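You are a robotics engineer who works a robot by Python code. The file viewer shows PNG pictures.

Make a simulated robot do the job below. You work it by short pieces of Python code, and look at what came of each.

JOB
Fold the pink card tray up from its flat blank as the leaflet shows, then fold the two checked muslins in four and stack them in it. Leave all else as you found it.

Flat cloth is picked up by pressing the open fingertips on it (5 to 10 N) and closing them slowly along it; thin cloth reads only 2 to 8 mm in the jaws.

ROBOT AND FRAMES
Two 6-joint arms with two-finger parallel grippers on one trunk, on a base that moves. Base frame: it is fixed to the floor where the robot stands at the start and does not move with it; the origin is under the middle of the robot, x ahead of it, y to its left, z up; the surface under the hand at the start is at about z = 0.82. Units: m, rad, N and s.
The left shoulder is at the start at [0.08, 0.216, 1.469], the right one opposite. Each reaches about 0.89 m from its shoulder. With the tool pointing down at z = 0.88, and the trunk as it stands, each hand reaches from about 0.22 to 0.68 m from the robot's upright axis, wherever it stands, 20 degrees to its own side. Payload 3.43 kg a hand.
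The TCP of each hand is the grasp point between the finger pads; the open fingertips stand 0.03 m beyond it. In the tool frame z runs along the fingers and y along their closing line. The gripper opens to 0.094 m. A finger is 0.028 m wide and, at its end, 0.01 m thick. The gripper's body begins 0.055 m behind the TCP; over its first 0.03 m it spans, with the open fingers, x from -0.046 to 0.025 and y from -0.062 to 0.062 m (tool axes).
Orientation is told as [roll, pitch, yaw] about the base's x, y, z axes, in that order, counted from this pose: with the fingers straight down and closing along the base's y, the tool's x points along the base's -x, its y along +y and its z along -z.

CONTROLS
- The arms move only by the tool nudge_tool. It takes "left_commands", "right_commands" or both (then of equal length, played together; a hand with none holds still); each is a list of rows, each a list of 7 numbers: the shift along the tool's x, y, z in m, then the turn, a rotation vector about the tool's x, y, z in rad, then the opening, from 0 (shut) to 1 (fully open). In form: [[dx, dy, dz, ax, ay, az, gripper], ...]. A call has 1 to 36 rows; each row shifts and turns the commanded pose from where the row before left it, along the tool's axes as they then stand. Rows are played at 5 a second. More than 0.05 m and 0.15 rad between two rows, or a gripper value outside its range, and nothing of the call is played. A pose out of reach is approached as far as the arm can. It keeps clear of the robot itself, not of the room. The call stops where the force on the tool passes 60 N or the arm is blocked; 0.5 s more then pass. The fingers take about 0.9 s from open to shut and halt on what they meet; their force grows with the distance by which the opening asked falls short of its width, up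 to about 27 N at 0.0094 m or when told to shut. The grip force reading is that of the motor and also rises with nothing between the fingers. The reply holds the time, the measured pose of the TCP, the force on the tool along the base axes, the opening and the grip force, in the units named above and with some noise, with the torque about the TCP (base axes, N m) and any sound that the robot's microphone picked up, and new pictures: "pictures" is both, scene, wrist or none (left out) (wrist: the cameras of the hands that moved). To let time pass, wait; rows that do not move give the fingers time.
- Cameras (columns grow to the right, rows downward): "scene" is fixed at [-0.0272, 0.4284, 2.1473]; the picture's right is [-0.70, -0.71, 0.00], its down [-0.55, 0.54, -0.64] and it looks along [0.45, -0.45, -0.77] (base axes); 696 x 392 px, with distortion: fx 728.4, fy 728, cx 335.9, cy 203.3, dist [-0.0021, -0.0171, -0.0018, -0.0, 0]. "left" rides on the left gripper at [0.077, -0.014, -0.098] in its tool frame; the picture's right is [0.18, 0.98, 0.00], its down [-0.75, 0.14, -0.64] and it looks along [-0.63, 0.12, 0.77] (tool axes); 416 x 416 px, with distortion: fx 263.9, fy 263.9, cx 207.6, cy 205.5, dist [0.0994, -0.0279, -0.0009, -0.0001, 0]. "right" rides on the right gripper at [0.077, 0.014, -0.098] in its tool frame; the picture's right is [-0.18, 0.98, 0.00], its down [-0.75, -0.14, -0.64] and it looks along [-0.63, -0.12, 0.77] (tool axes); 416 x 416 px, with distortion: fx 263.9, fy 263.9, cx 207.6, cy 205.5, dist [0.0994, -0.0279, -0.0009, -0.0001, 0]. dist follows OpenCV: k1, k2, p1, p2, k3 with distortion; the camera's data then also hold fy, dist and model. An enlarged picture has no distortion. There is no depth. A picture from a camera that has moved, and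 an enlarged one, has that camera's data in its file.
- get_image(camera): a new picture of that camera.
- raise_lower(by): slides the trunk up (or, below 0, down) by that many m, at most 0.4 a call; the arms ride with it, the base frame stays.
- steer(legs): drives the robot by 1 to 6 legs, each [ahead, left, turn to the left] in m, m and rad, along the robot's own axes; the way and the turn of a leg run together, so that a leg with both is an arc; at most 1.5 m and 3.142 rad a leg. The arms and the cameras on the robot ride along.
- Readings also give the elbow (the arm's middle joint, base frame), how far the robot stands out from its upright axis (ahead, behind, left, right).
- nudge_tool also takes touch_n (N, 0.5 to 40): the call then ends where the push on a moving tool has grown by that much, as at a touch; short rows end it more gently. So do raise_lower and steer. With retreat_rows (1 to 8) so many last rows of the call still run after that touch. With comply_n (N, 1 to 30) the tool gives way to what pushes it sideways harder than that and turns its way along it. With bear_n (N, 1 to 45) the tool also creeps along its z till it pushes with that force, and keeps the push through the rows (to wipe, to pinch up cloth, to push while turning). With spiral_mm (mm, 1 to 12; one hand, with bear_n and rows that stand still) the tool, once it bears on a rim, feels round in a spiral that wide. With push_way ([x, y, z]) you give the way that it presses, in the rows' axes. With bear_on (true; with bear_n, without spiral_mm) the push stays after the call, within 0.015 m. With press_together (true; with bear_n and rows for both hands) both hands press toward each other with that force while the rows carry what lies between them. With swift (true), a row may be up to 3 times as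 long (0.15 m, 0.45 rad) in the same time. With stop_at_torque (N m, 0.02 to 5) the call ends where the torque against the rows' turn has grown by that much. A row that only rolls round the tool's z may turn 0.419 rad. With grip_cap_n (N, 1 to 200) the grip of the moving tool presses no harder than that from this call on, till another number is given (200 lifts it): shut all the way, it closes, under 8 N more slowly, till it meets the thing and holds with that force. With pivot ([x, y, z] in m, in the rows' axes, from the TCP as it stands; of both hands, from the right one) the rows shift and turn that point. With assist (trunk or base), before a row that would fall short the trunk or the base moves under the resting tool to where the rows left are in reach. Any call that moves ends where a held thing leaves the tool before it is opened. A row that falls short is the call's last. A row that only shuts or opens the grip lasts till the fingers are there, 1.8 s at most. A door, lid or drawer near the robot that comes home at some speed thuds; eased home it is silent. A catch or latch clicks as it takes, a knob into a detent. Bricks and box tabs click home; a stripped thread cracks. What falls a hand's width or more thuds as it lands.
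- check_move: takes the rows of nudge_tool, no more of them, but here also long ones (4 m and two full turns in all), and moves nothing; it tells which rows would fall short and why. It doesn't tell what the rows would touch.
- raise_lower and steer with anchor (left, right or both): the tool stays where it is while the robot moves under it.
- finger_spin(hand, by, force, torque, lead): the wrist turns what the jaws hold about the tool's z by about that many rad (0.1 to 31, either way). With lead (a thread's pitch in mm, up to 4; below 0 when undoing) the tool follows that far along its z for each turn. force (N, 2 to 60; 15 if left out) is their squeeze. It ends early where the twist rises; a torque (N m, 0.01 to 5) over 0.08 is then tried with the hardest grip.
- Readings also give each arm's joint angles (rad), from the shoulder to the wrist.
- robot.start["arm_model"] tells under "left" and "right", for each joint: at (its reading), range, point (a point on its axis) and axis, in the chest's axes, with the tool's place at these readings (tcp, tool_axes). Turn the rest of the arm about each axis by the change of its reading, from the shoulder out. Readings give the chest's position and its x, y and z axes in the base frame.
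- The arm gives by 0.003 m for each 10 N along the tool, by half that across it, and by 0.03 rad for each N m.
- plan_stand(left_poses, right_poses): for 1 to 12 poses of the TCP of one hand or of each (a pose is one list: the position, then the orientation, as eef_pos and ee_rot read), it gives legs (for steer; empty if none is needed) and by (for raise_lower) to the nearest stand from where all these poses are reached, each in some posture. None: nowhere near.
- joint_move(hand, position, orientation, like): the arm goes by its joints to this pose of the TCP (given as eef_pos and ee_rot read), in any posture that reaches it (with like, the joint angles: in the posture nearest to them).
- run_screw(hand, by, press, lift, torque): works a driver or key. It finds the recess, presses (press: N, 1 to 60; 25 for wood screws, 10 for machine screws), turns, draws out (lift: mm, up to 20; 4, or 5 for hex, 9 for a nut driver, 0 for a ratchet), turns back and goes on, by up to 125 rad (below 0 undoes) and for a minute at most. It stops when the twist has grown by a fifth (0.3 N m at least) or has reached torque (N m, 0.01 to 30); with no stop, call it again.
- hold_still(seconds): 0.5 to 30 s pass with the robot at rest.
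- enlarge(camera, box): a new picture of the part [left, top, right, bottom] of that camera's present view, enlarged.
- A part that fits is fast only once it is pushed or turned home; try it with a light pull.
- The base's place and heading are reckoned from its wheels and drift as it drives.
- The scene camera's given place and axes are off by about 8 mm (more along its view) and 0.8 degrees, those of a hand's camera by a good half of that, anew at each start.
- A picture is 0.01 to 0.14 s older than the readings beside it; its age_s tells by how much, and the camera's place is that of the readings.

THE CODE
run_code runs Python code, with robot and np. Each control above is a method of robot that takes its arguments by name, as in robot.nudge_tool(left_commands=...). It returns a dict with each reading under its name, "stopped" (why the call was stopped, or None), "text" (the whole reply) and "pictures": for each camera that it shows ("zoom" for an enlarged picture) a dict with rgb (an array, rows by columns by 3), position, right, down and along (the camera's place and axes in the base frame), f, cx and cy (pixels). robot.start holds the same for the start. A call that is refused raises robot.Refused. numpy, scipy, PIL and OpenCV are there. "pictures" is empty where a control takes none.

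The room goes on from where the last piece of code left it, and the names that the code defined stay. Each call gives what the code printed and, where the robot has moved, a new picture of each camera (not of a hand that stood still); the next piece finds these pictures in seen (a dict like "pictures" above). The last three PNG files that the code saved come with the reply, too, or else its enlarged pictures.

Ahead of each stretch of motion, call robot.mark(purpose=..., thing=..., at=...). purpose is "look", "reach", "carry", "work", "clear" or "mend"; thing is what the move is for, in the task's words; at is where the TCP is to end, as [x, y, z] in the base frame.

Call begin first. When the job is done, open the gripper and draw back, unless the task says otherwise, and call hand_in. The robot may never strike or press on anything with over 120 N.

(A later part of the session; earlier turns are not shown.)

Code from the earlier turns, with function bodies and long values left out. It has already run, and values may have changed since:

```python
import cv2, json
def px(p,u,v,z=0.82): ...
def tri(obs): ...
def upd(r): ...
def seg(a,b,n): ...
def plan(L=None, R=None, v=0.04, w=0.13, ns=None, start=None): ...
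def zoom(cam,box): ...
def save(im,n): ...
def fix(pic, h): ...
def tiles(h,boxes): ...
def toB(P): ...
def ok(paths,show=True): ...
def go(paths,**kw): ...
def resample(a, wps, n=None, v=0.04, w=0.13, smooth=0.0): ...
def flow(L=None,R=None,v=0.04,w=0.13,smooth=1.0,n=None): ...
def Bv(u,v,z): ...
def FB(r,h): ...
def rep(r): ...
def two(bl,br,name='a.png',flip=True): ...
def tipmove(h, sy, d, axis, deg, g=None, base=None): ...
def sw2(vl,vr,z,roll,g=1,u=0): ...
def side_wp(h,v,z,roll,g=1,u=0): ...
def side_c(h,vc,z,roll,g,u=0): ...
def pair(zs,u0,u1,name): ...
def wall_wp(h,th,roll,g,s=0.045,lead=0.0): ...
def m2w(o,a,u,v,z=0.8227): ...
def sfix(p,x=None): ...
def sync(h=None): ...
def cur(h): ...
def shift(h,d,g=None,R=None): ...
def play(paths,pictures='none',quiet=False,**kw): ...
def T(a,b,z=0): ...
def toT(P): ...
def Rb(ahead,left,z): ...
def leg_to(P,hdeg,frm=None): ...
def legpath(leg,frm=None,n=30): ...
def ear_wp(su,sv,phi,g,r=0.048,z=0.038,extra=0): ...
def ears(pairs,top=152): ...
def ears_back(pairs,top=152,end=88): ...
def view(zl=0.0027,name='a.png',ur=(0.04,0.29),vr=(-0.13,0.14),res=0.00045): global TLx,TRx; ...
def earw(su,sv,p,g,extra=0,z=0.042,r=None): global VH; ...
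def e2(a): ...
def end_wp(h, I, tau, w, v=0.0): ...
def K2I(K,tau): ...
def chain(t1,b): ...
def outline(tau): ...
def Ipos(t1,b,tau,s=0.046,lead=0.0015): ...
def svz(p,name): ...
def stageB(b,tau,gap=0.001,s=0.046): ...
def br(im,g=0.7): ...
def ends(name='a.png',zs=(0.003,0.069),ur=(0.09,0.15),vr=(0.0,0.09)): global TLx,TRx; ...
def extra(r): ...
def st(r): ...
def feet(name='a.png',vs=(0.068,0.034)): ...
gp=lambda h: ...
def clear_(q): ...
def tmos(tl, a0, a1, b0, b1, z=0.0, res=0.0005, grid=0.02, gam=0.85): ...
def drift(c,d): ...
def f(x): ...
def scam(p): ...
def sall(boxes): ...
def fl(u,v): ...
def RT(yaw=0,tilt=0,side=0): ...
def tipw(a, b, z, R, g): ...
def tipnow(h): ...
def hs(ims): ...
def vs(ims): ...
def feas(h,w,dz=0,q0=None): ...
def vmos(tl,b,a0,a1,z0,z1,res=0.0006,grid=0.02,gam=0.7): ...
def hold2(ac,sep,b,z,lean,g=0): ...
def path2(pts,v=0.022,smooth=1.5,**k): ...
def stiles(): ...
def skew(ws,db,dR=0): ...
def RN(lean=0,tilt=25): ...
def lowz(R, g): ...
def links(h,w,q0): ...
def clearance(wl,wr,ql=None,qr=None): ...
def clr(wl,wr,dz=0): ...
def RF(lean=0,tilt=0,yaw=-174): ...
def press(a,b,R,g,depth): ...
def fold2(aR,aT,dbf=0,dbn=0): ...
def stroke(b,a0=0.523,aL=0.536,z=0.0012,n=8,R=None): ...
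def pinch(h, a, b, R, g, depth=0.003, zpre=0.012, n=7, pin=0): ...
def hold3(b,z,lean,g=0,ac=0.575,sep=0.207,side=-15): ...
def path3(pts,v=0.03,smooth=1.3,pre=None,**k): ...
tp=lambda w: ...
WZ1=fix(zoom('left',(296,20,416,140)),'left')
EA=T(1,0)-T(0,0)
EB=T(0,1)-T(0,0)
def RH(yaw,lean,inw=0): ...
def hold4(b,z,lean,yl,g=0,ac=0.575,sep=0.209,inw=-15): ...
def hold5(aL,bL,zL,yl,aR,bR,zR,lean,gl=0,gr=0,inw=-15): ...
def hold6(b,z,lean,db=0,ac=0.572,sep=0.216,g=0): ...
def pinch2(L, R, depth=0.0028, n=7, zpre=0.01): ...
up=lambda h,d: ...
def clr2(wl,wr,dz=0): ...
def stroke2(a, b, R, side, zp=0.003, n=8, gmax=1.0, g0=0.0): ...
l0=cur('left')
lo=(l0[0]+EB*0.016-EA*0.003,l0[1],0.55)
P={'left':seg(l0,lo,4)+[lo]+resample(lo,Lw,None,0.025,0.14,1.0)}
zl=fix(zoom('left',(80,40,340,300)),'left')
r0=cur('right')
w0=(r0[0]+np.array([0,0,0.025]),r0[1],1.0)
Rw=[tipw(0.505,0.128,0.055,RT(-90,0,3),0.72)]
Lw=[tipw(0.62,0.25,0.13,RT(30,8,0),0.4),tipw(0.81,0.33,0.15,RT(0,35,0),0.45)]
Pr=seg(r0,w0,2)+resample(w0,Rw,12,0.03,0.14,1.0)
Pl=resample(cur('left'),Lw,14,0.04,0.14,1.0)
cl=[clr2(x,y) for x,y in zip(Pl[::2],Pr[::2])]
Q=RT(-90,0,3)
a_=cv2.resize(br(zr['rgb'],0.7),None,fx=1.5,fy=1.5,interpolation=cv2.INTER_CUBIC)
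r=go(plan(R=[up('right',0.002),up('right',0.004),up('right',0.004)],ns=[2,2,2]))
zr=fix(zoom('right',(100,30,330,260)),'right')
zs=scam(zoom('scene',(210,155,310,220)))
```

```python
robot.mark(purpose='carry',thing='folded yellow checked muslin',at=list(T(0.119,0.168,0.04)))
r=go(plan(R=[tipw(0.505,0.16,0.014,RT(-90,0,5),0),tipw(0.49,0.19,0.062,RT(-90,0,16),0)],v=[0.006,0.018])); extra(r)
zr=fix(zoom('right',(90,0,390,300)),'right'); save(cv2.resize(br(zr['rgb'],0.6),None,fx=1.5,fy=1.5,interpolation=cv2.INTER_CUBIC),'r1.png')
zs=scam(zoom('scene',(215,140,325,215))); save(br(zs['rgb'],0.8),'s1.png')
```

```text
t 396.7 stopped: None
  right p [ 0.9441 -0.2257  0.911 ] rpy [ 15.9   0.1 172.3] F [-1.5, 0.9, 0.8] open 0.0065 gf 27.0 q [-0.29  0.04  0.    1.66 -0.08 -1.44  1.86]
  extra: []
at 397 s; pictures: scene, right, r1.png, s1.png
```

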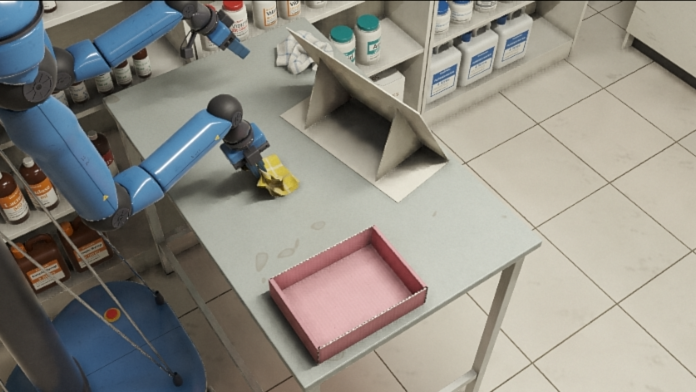

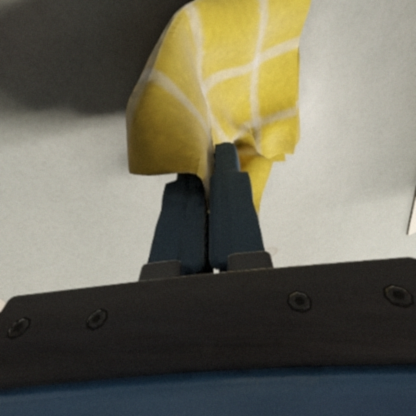

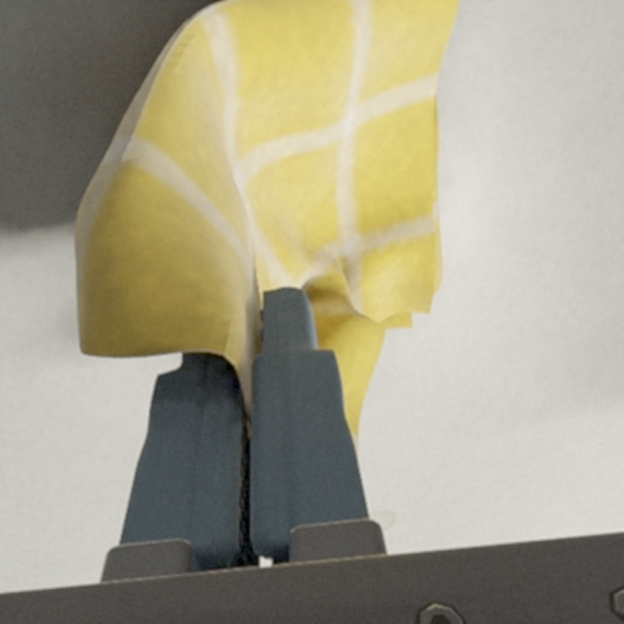

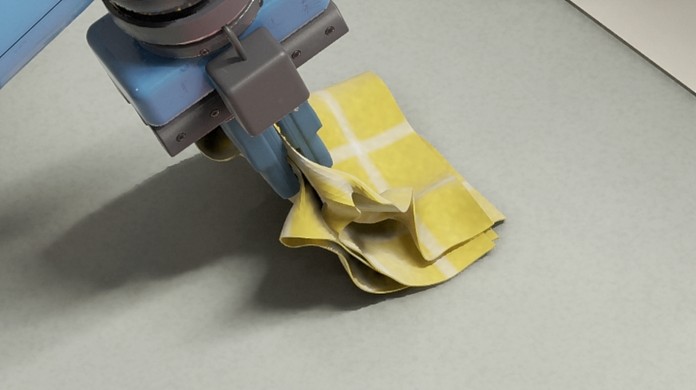

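```python
Rw=[tipw(0.46,0.23,0.125,RT(-90,0,24),0),tipw(0.36,0.25,0.18,RT(-90,0,28),0),tipw(0.22,0.258,0.19,RT(-90,0,28),0),tipw(0.121,0.258,0.17,RT(-90,0,28),0)]
r=go(flow(R=Rw,v=0.028,smooth=1.2)); extra(r)
zr=fix(zoom('right',(60,0,360,300)),'right'); save(cv2.resize(br(zr['rgb'],0.6),None,fx=1.5,fy=1.5,interpolation=cv2.INTER_CUBIC),'r1.png')
zs=scam(zoom('scene',(290,190,470,330))); save(br(zs['rgb'],0.8),'s1.png')
```

```text
t 400.4 stopped: None
  right p [ 0.5696 -0.2386  1.0152] rpy [ 28.    0.2 172.3] F [-0.6, -0.9, 1.9] open 0.0065 gf 27.2 q [ 0.6   0.32  0.    1.58  0.27 -1.49  1.  ]
  extra: []
at 401 s; pictures: scene, right, r1.png, s1.png
```

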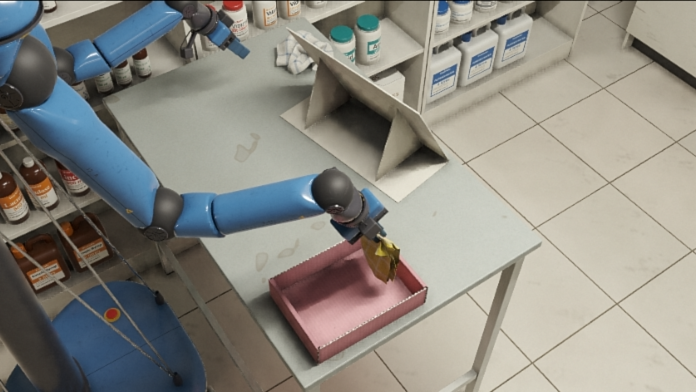

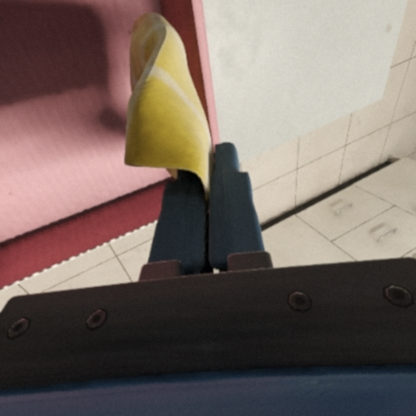

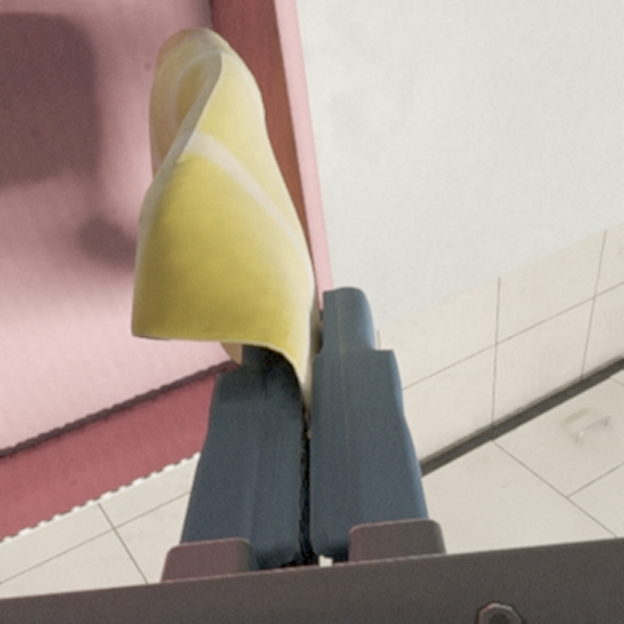

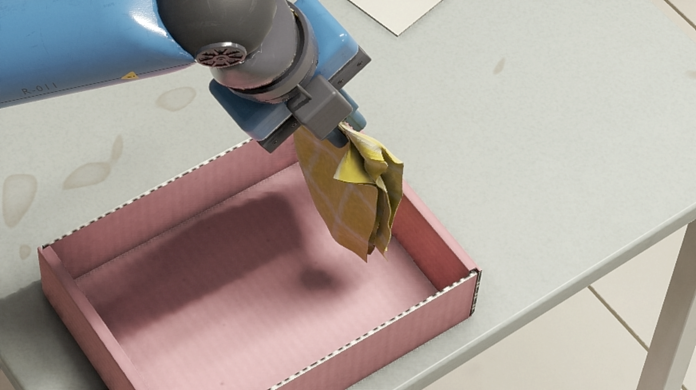

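```python
Y=-89
Rw=[tipw(0.119,0.315,0.188,RT(Y,0,31),0),tipw(0.119,0.35,0.172,RT(Y,0,33),0),tipw(0.119,0.345,0.142,RT(Y,0,33),0),tipw(0.119,0.30,0.116,RT(Y,0,30),0),tipw(0.119,0.245,0.072,RT(Y,0,24),0),tipw(0.119,0.20,0.034,RT(Y,0,15),0),tipw(0.119,0.168,0.012,RT(Y,0,6),0)]
for w in Rw: q,e=feas('right',w); print(np.round(q,2),round(e,4))
r=go(flow(R=Rw,v=0.024,smooth=1.0)); extra(r)
zr=fix(zoom('right',(100,0,416,300)),'right'); save(cv2.resize(br(zr['rgb'],0.7),None,fx=1.5,fy=1.5,interpolation=cv2.INTER_CUBIC),'r1.png')
zs=scam(zoom('scene',(262,220,440,365))); save(br(zs['rgb'],0.8),'s1.png')
```

```text
[ 0.56  0.44  0.    1.44  0.29 -1.42  1.02] 0.0
[ 0.53  0.5   0.    1.28  0.3  -1.28  1.01] 0.0
[ 0.53  0.48  0.    1.21  0.31 -1.2   0.98] 0.0
[ 0.57  0.39  0.    1.3   0.3  -1.25  0.95] 0.0
[ 0.61  0.3   0.    1.32  0.25 -1.29  0.92] 0.0
[ 0.62  0.28  0.    1.27  0.16 -1.34  0.92] 0.0
[ 0.61  0.3   0.    1.19  0.06 -1.41  0.93] 0.0
t 404.7 stopped: None
  right p [ 0.5781 -0.1598  0.8622] rpy [  6.1   0.  173.3] F [-1.1, -1.0, 2.4] open 0.0065 gf 26.6 q [ 0.61  0.31  0.    1.18  0.06 -1.41  0.93]
  extra: []
at 405 s; pictures: scene, right, r1.png, s1.png
```

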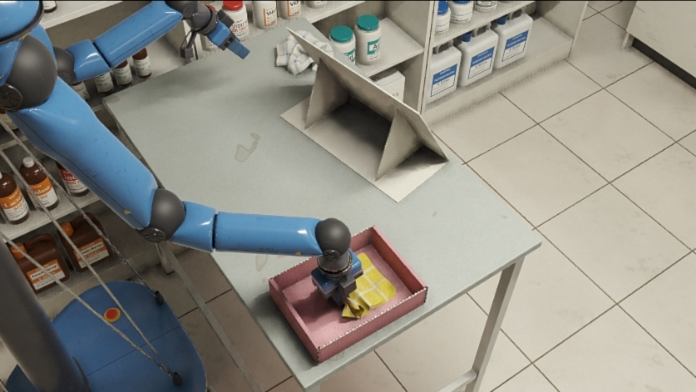

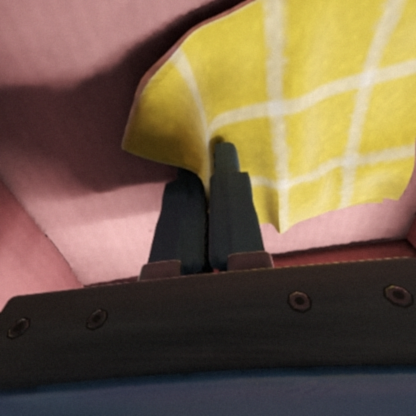

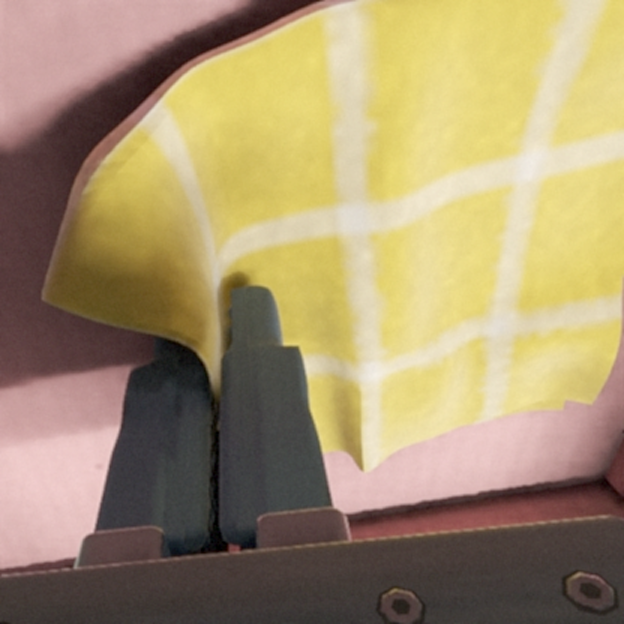

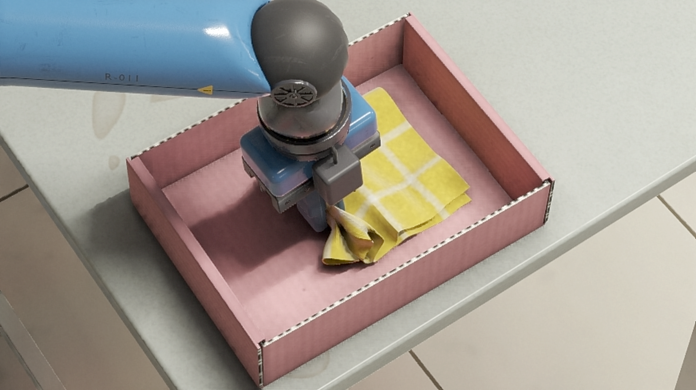

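```python
Q=RT(Y,0,1)
w0=tipw(0.119,0.168,0.008,Q,0); w1=tipw(0.119,0.168-0.029,0.008,Q,0.66)
robot.mark(purpose='clear',thing='folded yellow checked muslin in the tray',at=list(w1[0]))
r=go(plan(R=[w0,w1,w1],ns=[1,5,1])); extra(r)
zr=fix(zoom('right',(60,0,376,300)),'right'); save(cv2.resize(br(zr['rgb'],0.7),None,fx=1.5,fy=1.5,interpolation=cv2.INTER_CUBIC),'r1.png')
zs=scam(zoom('scene',(290,250,420,345))); save(br(zs['rgb'],0.8),'s1.png')
```

```text
t 406.3 stopped: None
  right p [ 0.582  -0.1335  0.8576] rpy [  0.7   0.1 173.2] F [-0.5, 0.1, 0.9] open 0.0625 gf 0.0 q [ 0.62  0.29  0.    1.2   0.01 -1.48  0.93]
  extra: []
at 406 s; pictures: scene, right, r1.png, s1.png
```

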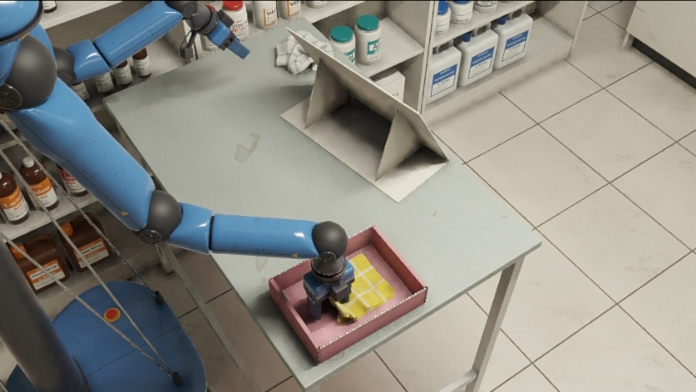

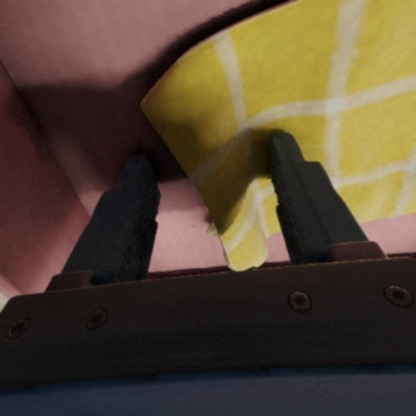

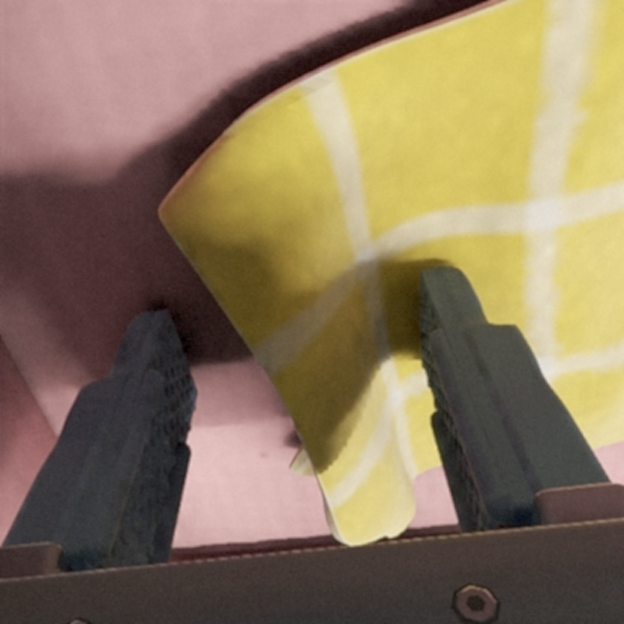

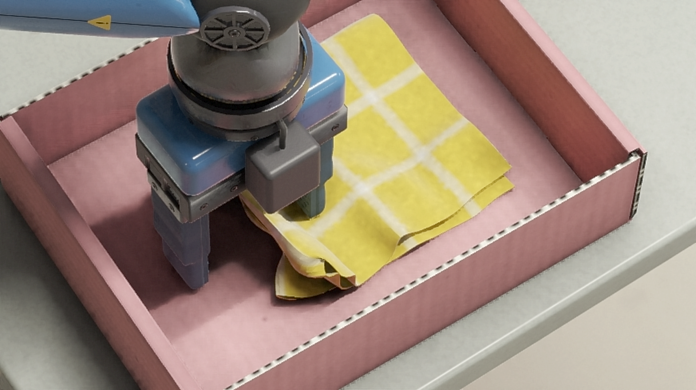

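```python
Q=RT(Y,0,-1.5)   # far (left) fingertip lower
S=stroke2(0.098,0.203,Q,+1,zp=0.0048,n=8)
r0=cur('right'); w0=(r0[0]+np.array([0,0,0.04]),Q,0.66); pre=(S[0][0]+np.array([0,0,0.03]),Q,0.0)
robot.mark(purpose='work',thing='folded yellow muslin, smoothing its edge',at=list(S[-1][0]))
Pa=seg(r0,w0,2)+seg(w0,pre,5)+seg(pre,S[0],3)
r=go({'right':Pa+[S[0]]+S[1:]+[S[-1]]}); extra(r); print(tipnow('right'))
zs=scam(zoom('scene',(290,250,420,345))); a_=br(zs['rgb'],0.8)
robot.mark(purpose='clear',thing='folded yellow checked muslin in the tray',at=list(T(0.16,0.16,0.15)))
r=go(flow(R=[shift('right',[0,0,0.06]),tipw(0.16,0.165,0.115,RT(Y,0,3),0.8)],v=0.03)); 
zs=scam(zoom('scene',(290,240,430,345))); save(np.vstack([a_,br(zs['rgb'],0.8)]),'s1.png')
tr=tiles('right',[(x,y,x+150,y+150) for x in (60,160,266) for y in (20,120)])
save(tmos(tr,0.0,0.24,0.04,0.33,z=0.008,res=0.0004),'m.png')
```

```text
t 410.8 stopped: None
  right p [ 0.5579 -0.1504  0.8571] rpy [ -1.2   0.1 173.5] F [-2.8, -0.4, 3.7] open 0.094 gf 0.0 q [ 0.63  0.41  0.    1.01 -0.01 -1.44  0.92]
  extra: []
[0.0966 0.1601 0.0067]
t 412.3 stopped: None
  right p [ 0.6194 -0.1646  0.9646] rpy [  2.5   0.2 173.4] F [-2.9, 0.9, 0.3] open 0.0751 gf 0.1 q [ 0.52  0.27  0.    1.57  0.03 -1.8   1.03]
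at 412 s; pictures: scene, right, s1.png, m.png
```

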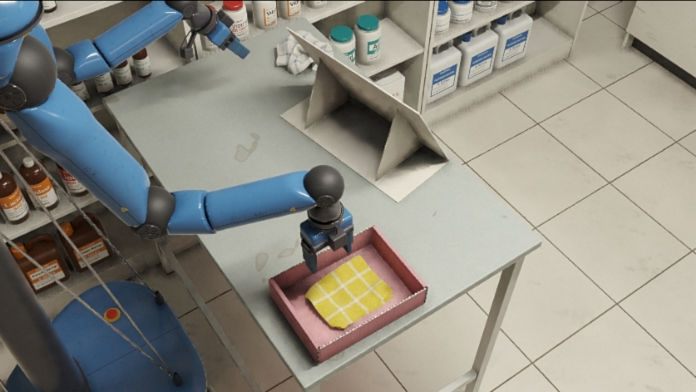

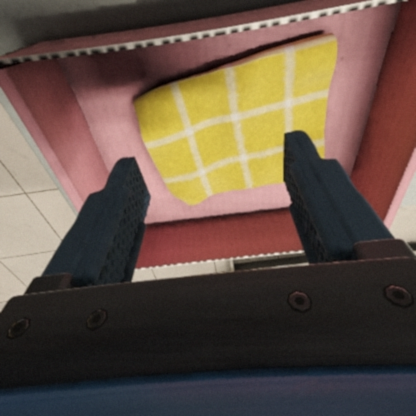

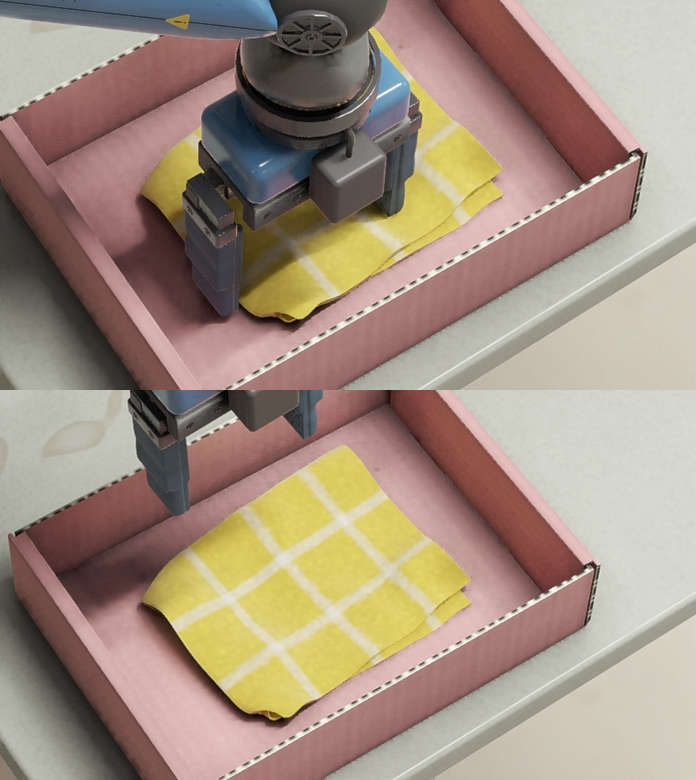

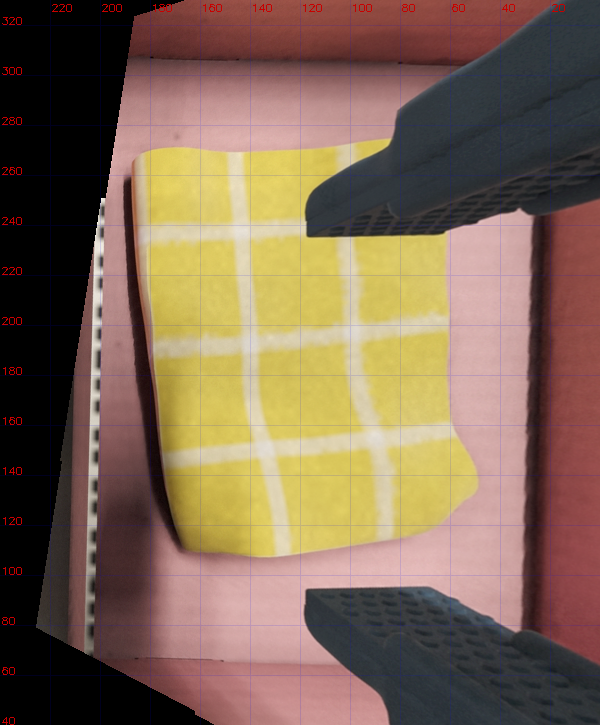

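```python
WZ2=fix(zoom('left',(165,65,300,200)),'left')
WS=scam(zoom('scene',(262,22,342,80)))
save(cv2.resize(br(WZ2['rgb'],0.6)[::-1,::-1].copy(),None,fx=2,fy=2,interpolation=cv2.INTER_CUBIC),'l1.png'); save(br(WS['rgb'],0.9),'s1.png')
save(np.hstack([tmos([WZ2],0.72,1.0,0.38,0.68,z=0.0,res=0.0005,gam=0.6),tmos([WS],0.72,1.0,0.38,0.68,z=0.0,res=0.0005,gam=0.9)]),'m.png')
```

```text
at 412 s; pictures: l1.png, s1.png, m.png
```

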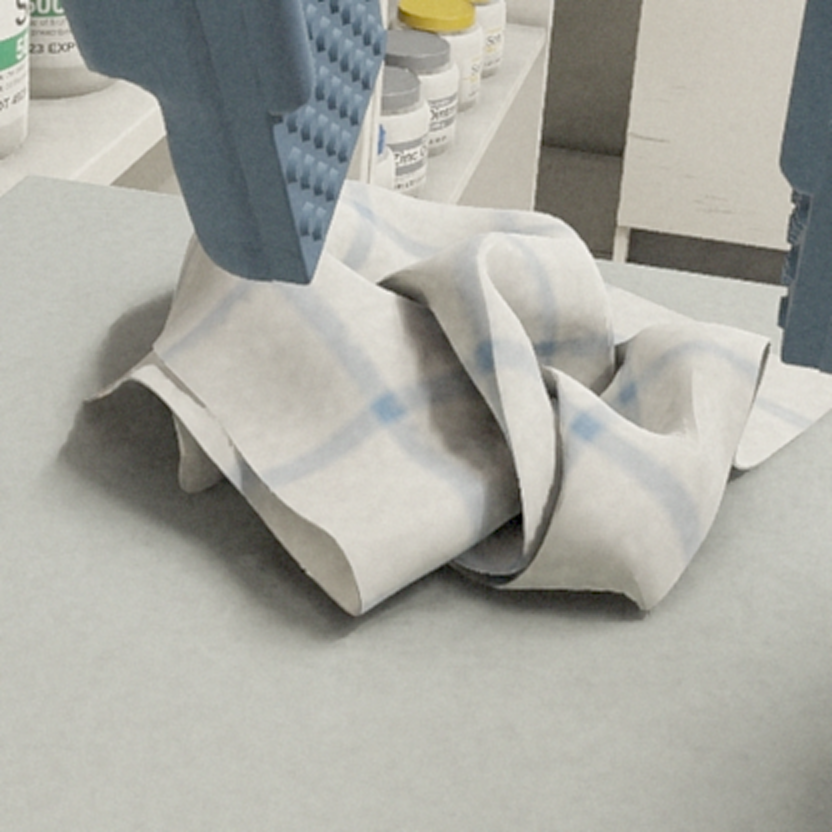

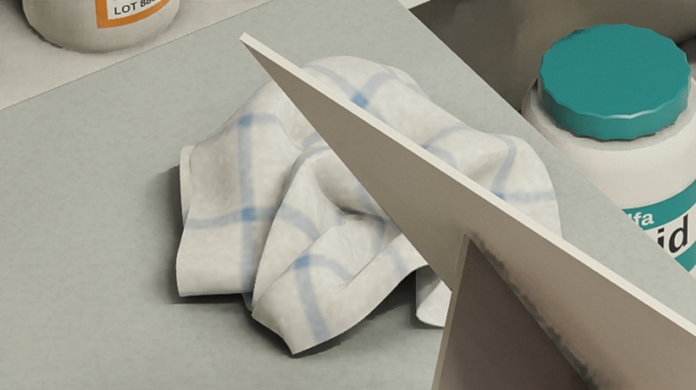

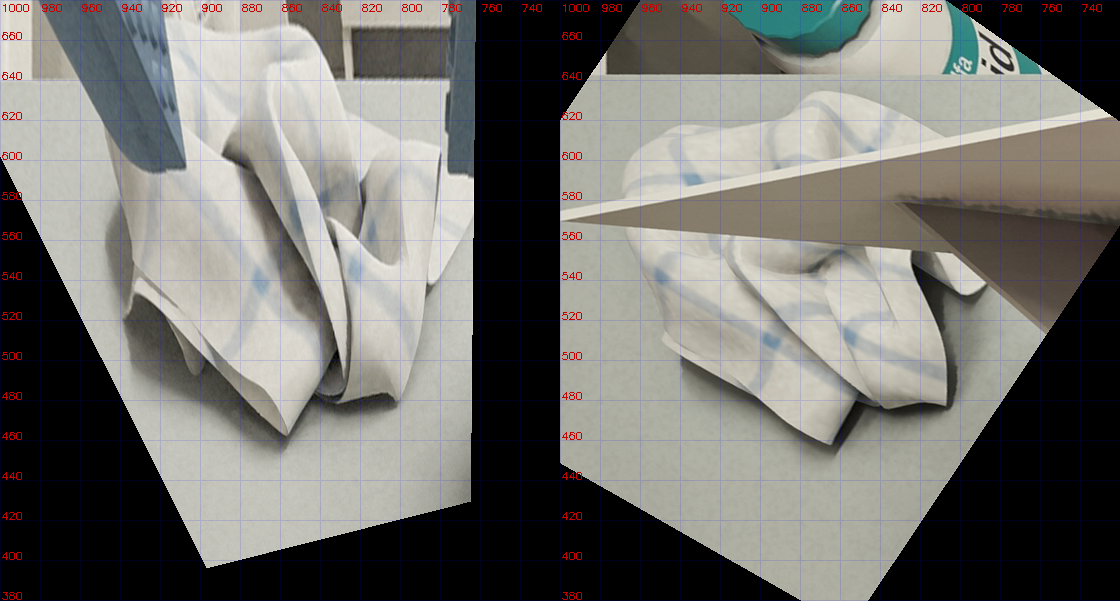

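```python
H=WZ2['rgb'].shape[0]
u2=lambda u,v:(H-1-u/2,H-1-v/2)
for nm,(pl,pw,ps) in dict(W2=((645,612),(500,88),(292,354)),loop=((770,342),(232,420),(418,265)),cross=((586,428),(517,295),(305,263)),edge=((695,550),(425,152),(325,337)),lft=((508,588),(650,118),(252,312))).items():
    X,e=tri([(WZ2,*u2(*pl)),(WZ1,pw[0]/2,pw[1]/2),(WS,*ps)]); print(nm,np.round(toT(X),3),np.round(e,4))
for tilt in (30,35,40,45,50):
    out=[]
    for dz in (-0.1,-0.15,-0.2,-0.25,-0.3):
        q,e=feas('left',press(0.808,0.503,RT(0,tilt),0.38,0.003),dz); out.append((dz,round(float(q[3]),2),round(float(e),3)))
    print(tilt,out)
```

```text
W2 [0.801 0.474 0.005] [0.0015 0.0019 0.0011]
loop [0.781 0.526 0.042] [0.003  0.0043 0.002 ]
cross [0.818 0.492 0.032] [0.0014 0.0015 0.0012]
edge [0.793 0.485 0.014] [0.0014 0.0013 0.0017]
lft [0.828 0.471 0.008] [0.0022 0.0022 0.0022]
30 [(-0.1, 0.22, 0.016), (-0.15, 0.46, 0.0), (-0.2, 0.76, 0.0), (-0.25, 0.91, 0.0), (-0.3, 1.01, 0.0)]
35 [(-0.1, 0.22, 0.007), (-0.15, 0.66, 0.0), (-0.2, 0.88, 0.0), (-0.25, 1.02, 0.0), (-0.3, 1.12, 0.0)]
40 [(-0.1, 0.33, 0.0), (-0.15, 0.77, 0.0), (-0.2, 0.97, 0.0), (-0.25, 1.1, 0.0), (-0.3, 1.2, 0.0)]
45 [(-0.1, 0.5, 0.0), (-0.15, 0.84, 0.0), (-0.2, 1.03, 0.0), (-0.25, 1.17, 0.0), (-0.3, 1.27, 0.0)]
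50 [(-0.1, 0.57, 0.0), (-0.15, 0.89, 0.0), (-0.2, 1.08, 0.0), (-0.25, 1.22, 0.0), (-0.3, 1.32, 0.0)]
at 412 s; pictures: none, as the robot has not moved
```

```python
QW=RT(-14,38,1)
Lw=[tipw(0.812,0.462,0.195,QW,0.42)]; Rw=[tipw(0.25,0.20,0.22,RT(-90,0,20),0.5),tipw(0.37,0.23,0.265,RT(-90,0,27),0.42)]
P=flow(L=Lw,R=Rw,v=0.04)
robot.mark(purpose='reach',thing='corner of the white checked muslin',at=list(T(0.81,0.46,0.06)))
r=go(P,quiet=True)
r=upd(robot.raise_lower(by=-0.15)); sync(); print(r['chest position'],r['stopped'],tipnow('left'),tipnow('right'))
zl=fix(zoom('left',(90,20,330,260)),'left'); save(cv2.resize(br(zl['rgb'],0.7)[::-1,::-1].copy(),None,fx=2,fy=2,interpolation=cv2.INTER_CUBIC),'l1.png')
tl=tiles('left',[(x,y,x+150,y+150) for x in (70,190) for y in (0,100)])
save(tmos(tl,0.74,0.90,0.42,0.58,z=0.008,res=0.0003,grid=0.01,gam=0.7),'m.png')
```

```text
[1.1179, 0.2491, 1.3122] None [0.8111 0.4627 0.0461] [0.3694 0.2318 0.1151]
at 417 s; pictures: scene, right, left, l1.png, m.png
```

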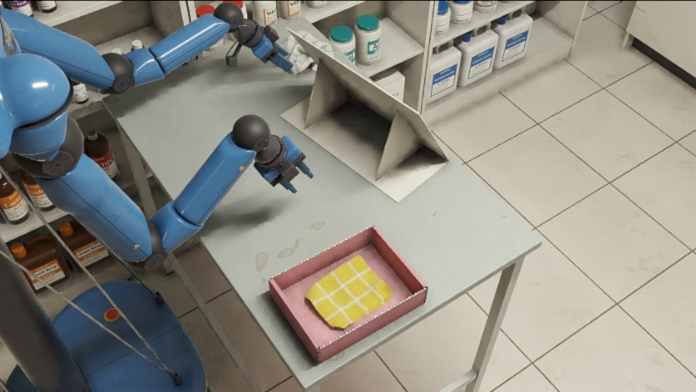

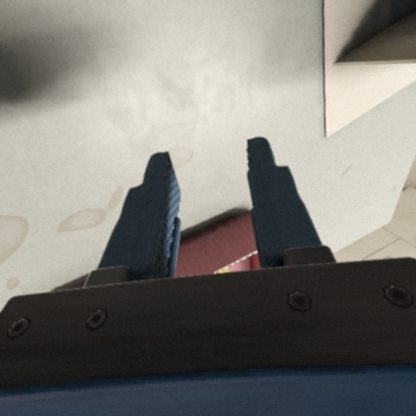

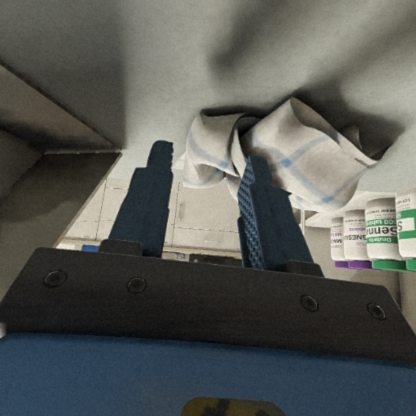

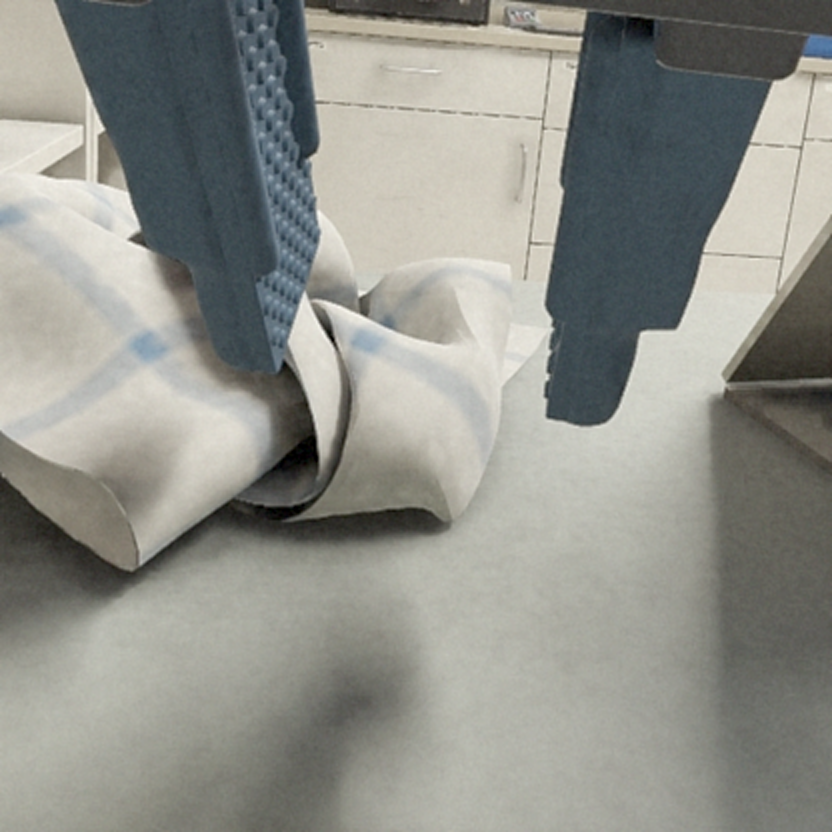

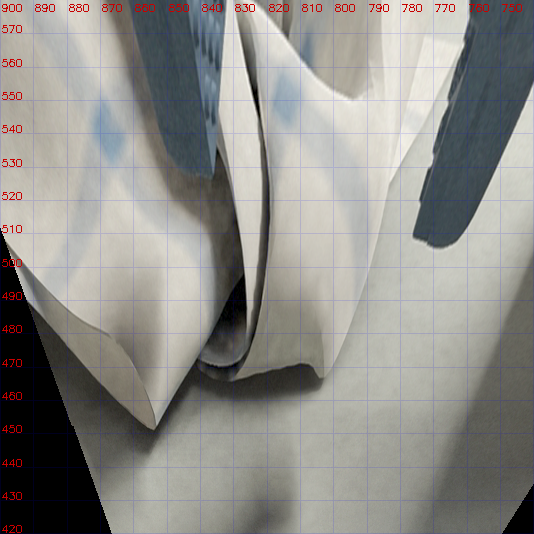

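```python
g=0.37
wp=press(0.805,0.488,QW,g,0.0028); w0=(wp[0]-QW[:,2]*0.016,QW,g)
r=go(plan(L=[w0,wp,wp],v=[0.015,0.005,0.01],ns=[2,3,1]),quiet=True); print('pressed',r['left_ft_force'],tipnow('left'))
zl=fix(zoom('left',(110,50,320,260)),'left'); a_=cv2.resize(br(zl['rgb'],0.7)[::-1,::-1].copy(),None,fx=1.5,fy=1.5,interpolation=cv2.INTER_CUBIC)
wc=(wp[0],QW,0.0)
r=go(plan(L=[wc,wc],ns=[7,2]),quiet=True)
r=go(plan(L=[up('left',0.002),up('left',0.004),up('left',0.004)],ns=[2,1,2])); extra(r)
zl=fix(zoom('left',(110,50,320,260)),'left'); save(np.hstack([a_,cv2.resize(br(zl['rgb'],0.7)[::-1,::-1].copy(),None,fx=1.5,fy=1.5,interpolation=cv2.INTER_CUBIC)]),'l1.png')
```

```text
pressed [0.4, -2.7, 7.9] [0.8054 0.4876 0.009 ]
t 423.0 stopped: None
  left p [ 1.2215 -0.5535  0.8535] rpy [   1.4  -37.8 -112.6] F [-0.1, -2.3, 1.8] open 0.0065 gf 21.8 q [ 0.04  0.7   0.    0.85  0.2  -0.92 -0.36]
  extra: []
at 423 s; pictures: scene, left, l1.png
```

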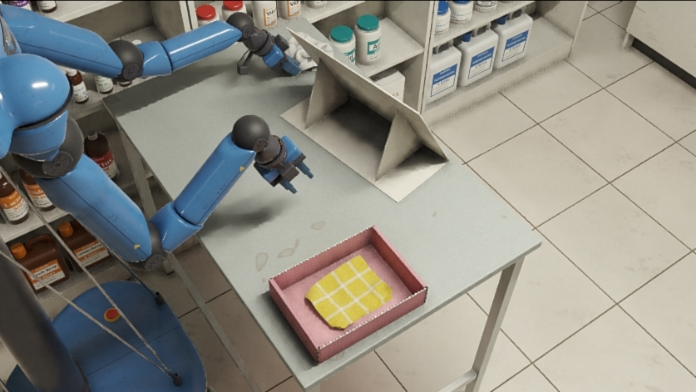

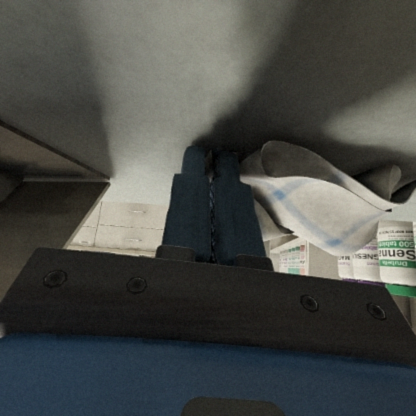

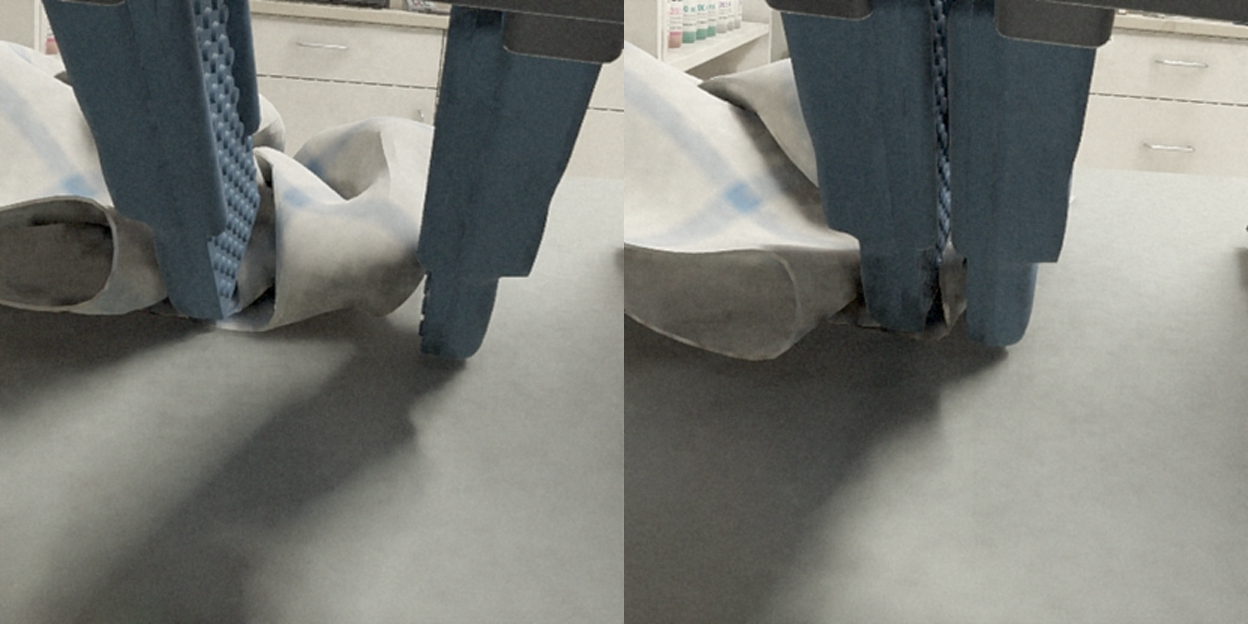

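```python
Lw=[tipw(0.812,0.47,0.05,RT(-14,38,0),0),tipw(0.82,0.39,0.13,RT(-14,40,0),0),tipw(0.81,0.29,0.175,RT(-14,42,0),0)]
robot.mark(purpose='carry',thing='white checked muslin',at=list(T(0.81,0.28,0.35)))
w0=up('left',0.008)
r=go({'left':seg(cur('left'),w0,2)+resample(w0,Lw,None,0.03,0.13,1.0)}); extra(r)
r=upd(robot.raise_lower(by=0.15)); sync(); print(r['chest position'],r['stopped'],tipnow('left'),tipnow('right'),r['left_opening'])
zs=scam(zoom('scene',(160,0,340,150))); save(br(zs['rgb'],0.85),'s1.png')
zl=fix(zoom('left',(60,0,360,300)),'left'); save(cv2.resize(br(zl['rgb'],0.7),None,fx=1.7,fy=1.7,interpolation=cv2.INTER_CUBIC),'l1.png')
```

```text
t 425.7 stopped: None
  left p [ 1.2555 -0.3562  1.0175] rpy [  -0.4  -41.9 -111.5] F [0.8, -2.8, 0.0] open 0.0025 gf 11.7 q [ 0.1   0.24  0.    2.13  0.23 -1.66 -0.23]
  extra: []
[1.1179, 0.2485, 1.4614] None [0.8106 0.2901 0.3233] [0.3695 0.2322 0.2639] 0.0025
at 430 s; pictures: scene, right, left, s1.png, l1.png
```

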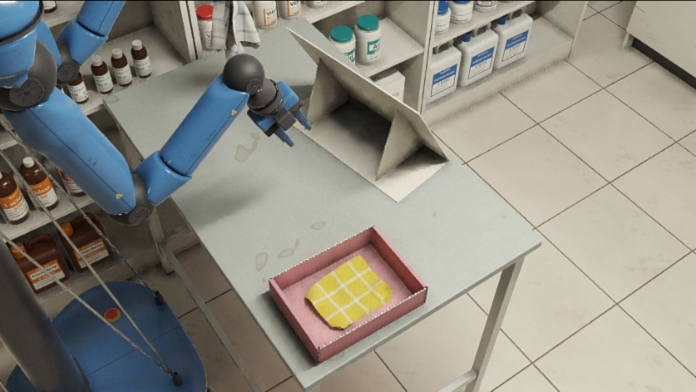

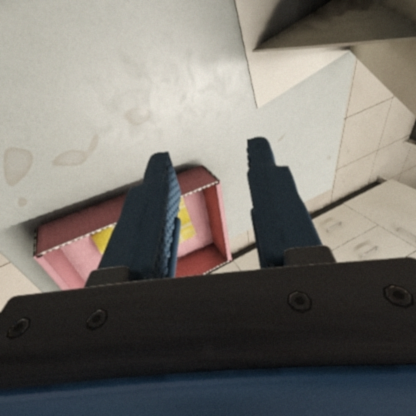

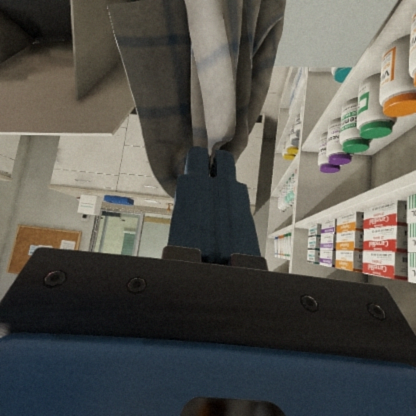

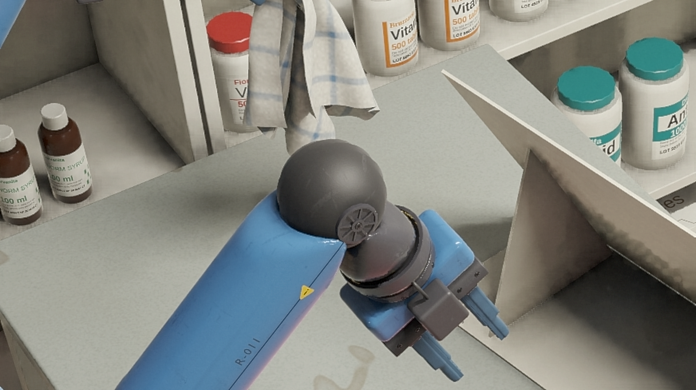

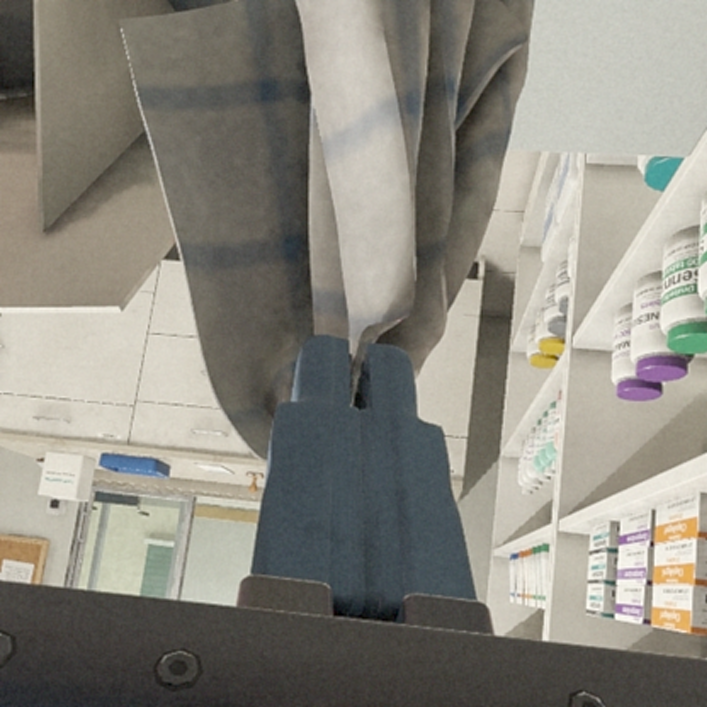

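```python
zs2=scam(zoom('scene',(190,0,290,62))); save(br(zs2['rgb'],0.9),'s1.png')
X,e=tri([(zl,121/1.7,28/1.7),(zs,380,110)]); print(np.round(toT(X),3),e,np.linalg.norm(toT(X)-tipnow('left')))
zl2=fix(zoom('left',(140,90,290,240)),'left'); zl3=fix(zoom('left',(130,0,300,170)),'left')
save(np.hstack([cv2.resize(br(x['rgb'],0.6),None,fx=1.5,fy=1.5,interpolation=cv2.INTER_CUBIC) for x in (zl2,zl3)]),'l1.png')
for nm,(u,v) in dict(lc=(245,125),low=(310,145)).items():
    print(nm,[np.round(toT(px(zs,u,v,T(0,0,zz)[2])),3).tolist() for zz in (0.0,0.05,0.1,0.15,0.2)])
```

```text
[0.72  0.334 0.21 ] [np.float64(0.017260039644569042), np.float64(0.01726003964456896)] 0.15161957608395063
lc [[1.039, 0.339, 0.0], [0.979, 0.315, 0.05], [0.919, 0.291, 0.1], [0.859, 0.266, 0.15], [0.799, 0.242, 0.2]]
low [[0.969, 0.382, 0.0], [0.911, 0.356, 0.05], [0.854, 0.33, 0.1], [0.796, 0.305, 0.15], [0.739, 0.279, 0.2]]
at 430 s; pictures: s1.png, l1.png
```

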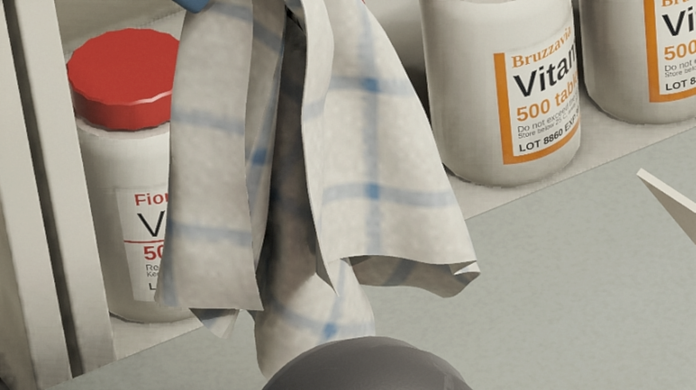

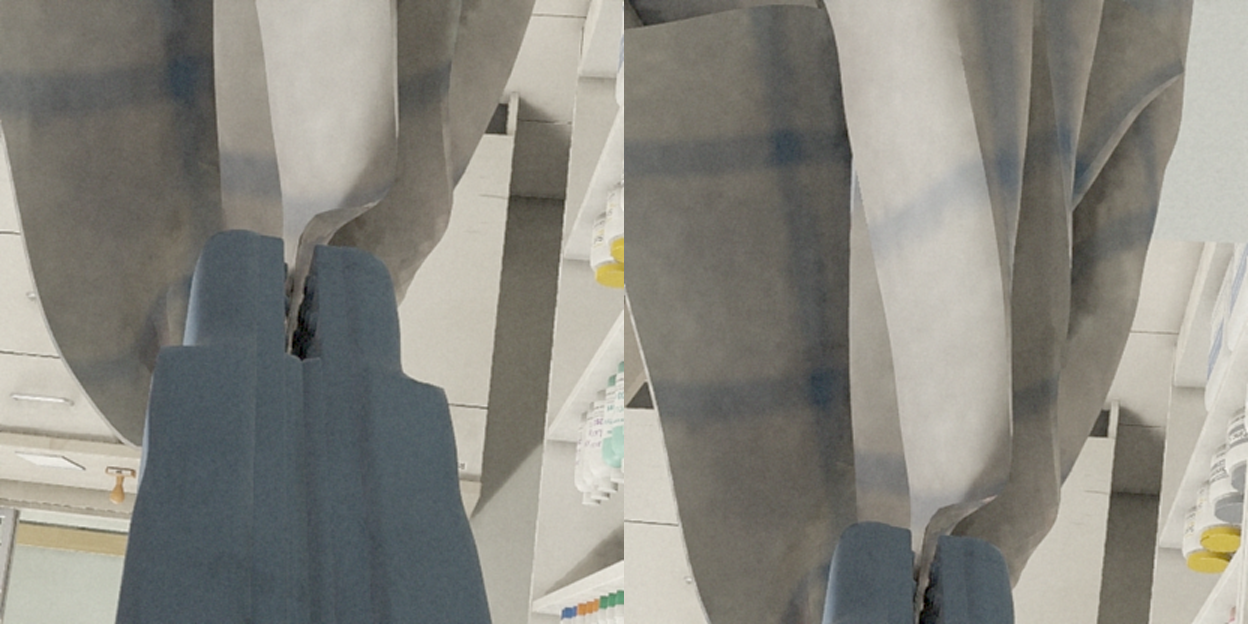

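```python
zl=fix(zoom('left',(60,0,360,300)),'left')
for nm,ps in dict(A=(330,290),A2=(480,272),A3=(455,296)).items():
    X,e=tri([(zl,121/1.7,28/1.7),(zs2,*ps)]); print(nm,np.round(toT(X),3),np.round(e,4),np.linalg.norm(toT(X)-tipnow('left')))
for nm,(u,v) in dict(B=(262,308),B2=(155,305),A2=(480,272),low=(265,375)).items():
    print(nm,[np.round(toT(px(zs2,u,v,T(0,0,zz)[2])),3).tolist() for zz in (0.1,0.13,0.16,0.19)])
p=robot.get_image(camera='left')['pictures']['left']; save(cv2.resize(br(p['rgb'],0.6),None,fx=2,fy=2),'l1.png')
```

```text
A [0.738 0.287 0.229] [0.0019 0.0019] 0.1195950192239281
A2 [0.72  0.331 0.21 ] [0.0156 0.0156] 0.15048686043705398
A3 [0.721 0.324 0.208] [0.0092 0.0092] 0.14965483854495595
B [[0.893, 0.325, 0.1], [0.857, 0.309, 0.13], [0.822, 0.294, 0.16], [0.786, 0.278, 0.19]]
B2 [[0.919, 0.288, 0.1], [0.883, 0.274, 0.13], [0.847, 0.259, 0.16], [0.811, 0.245, 0.19]]
A2 [[0.862, 0.413, 0.1], [0.828, 0.396, 0.13], [0.793, 0.378, 0.16], [0.758, 0.36, 0.19]]
low [[0.853, 0.305, 0.1], [0.819, 0.29, 0.13], [0.784, 0.275, 0.16], [0.75, 0.26, 0.19]]
at 430 s; pictures: l1.png
```

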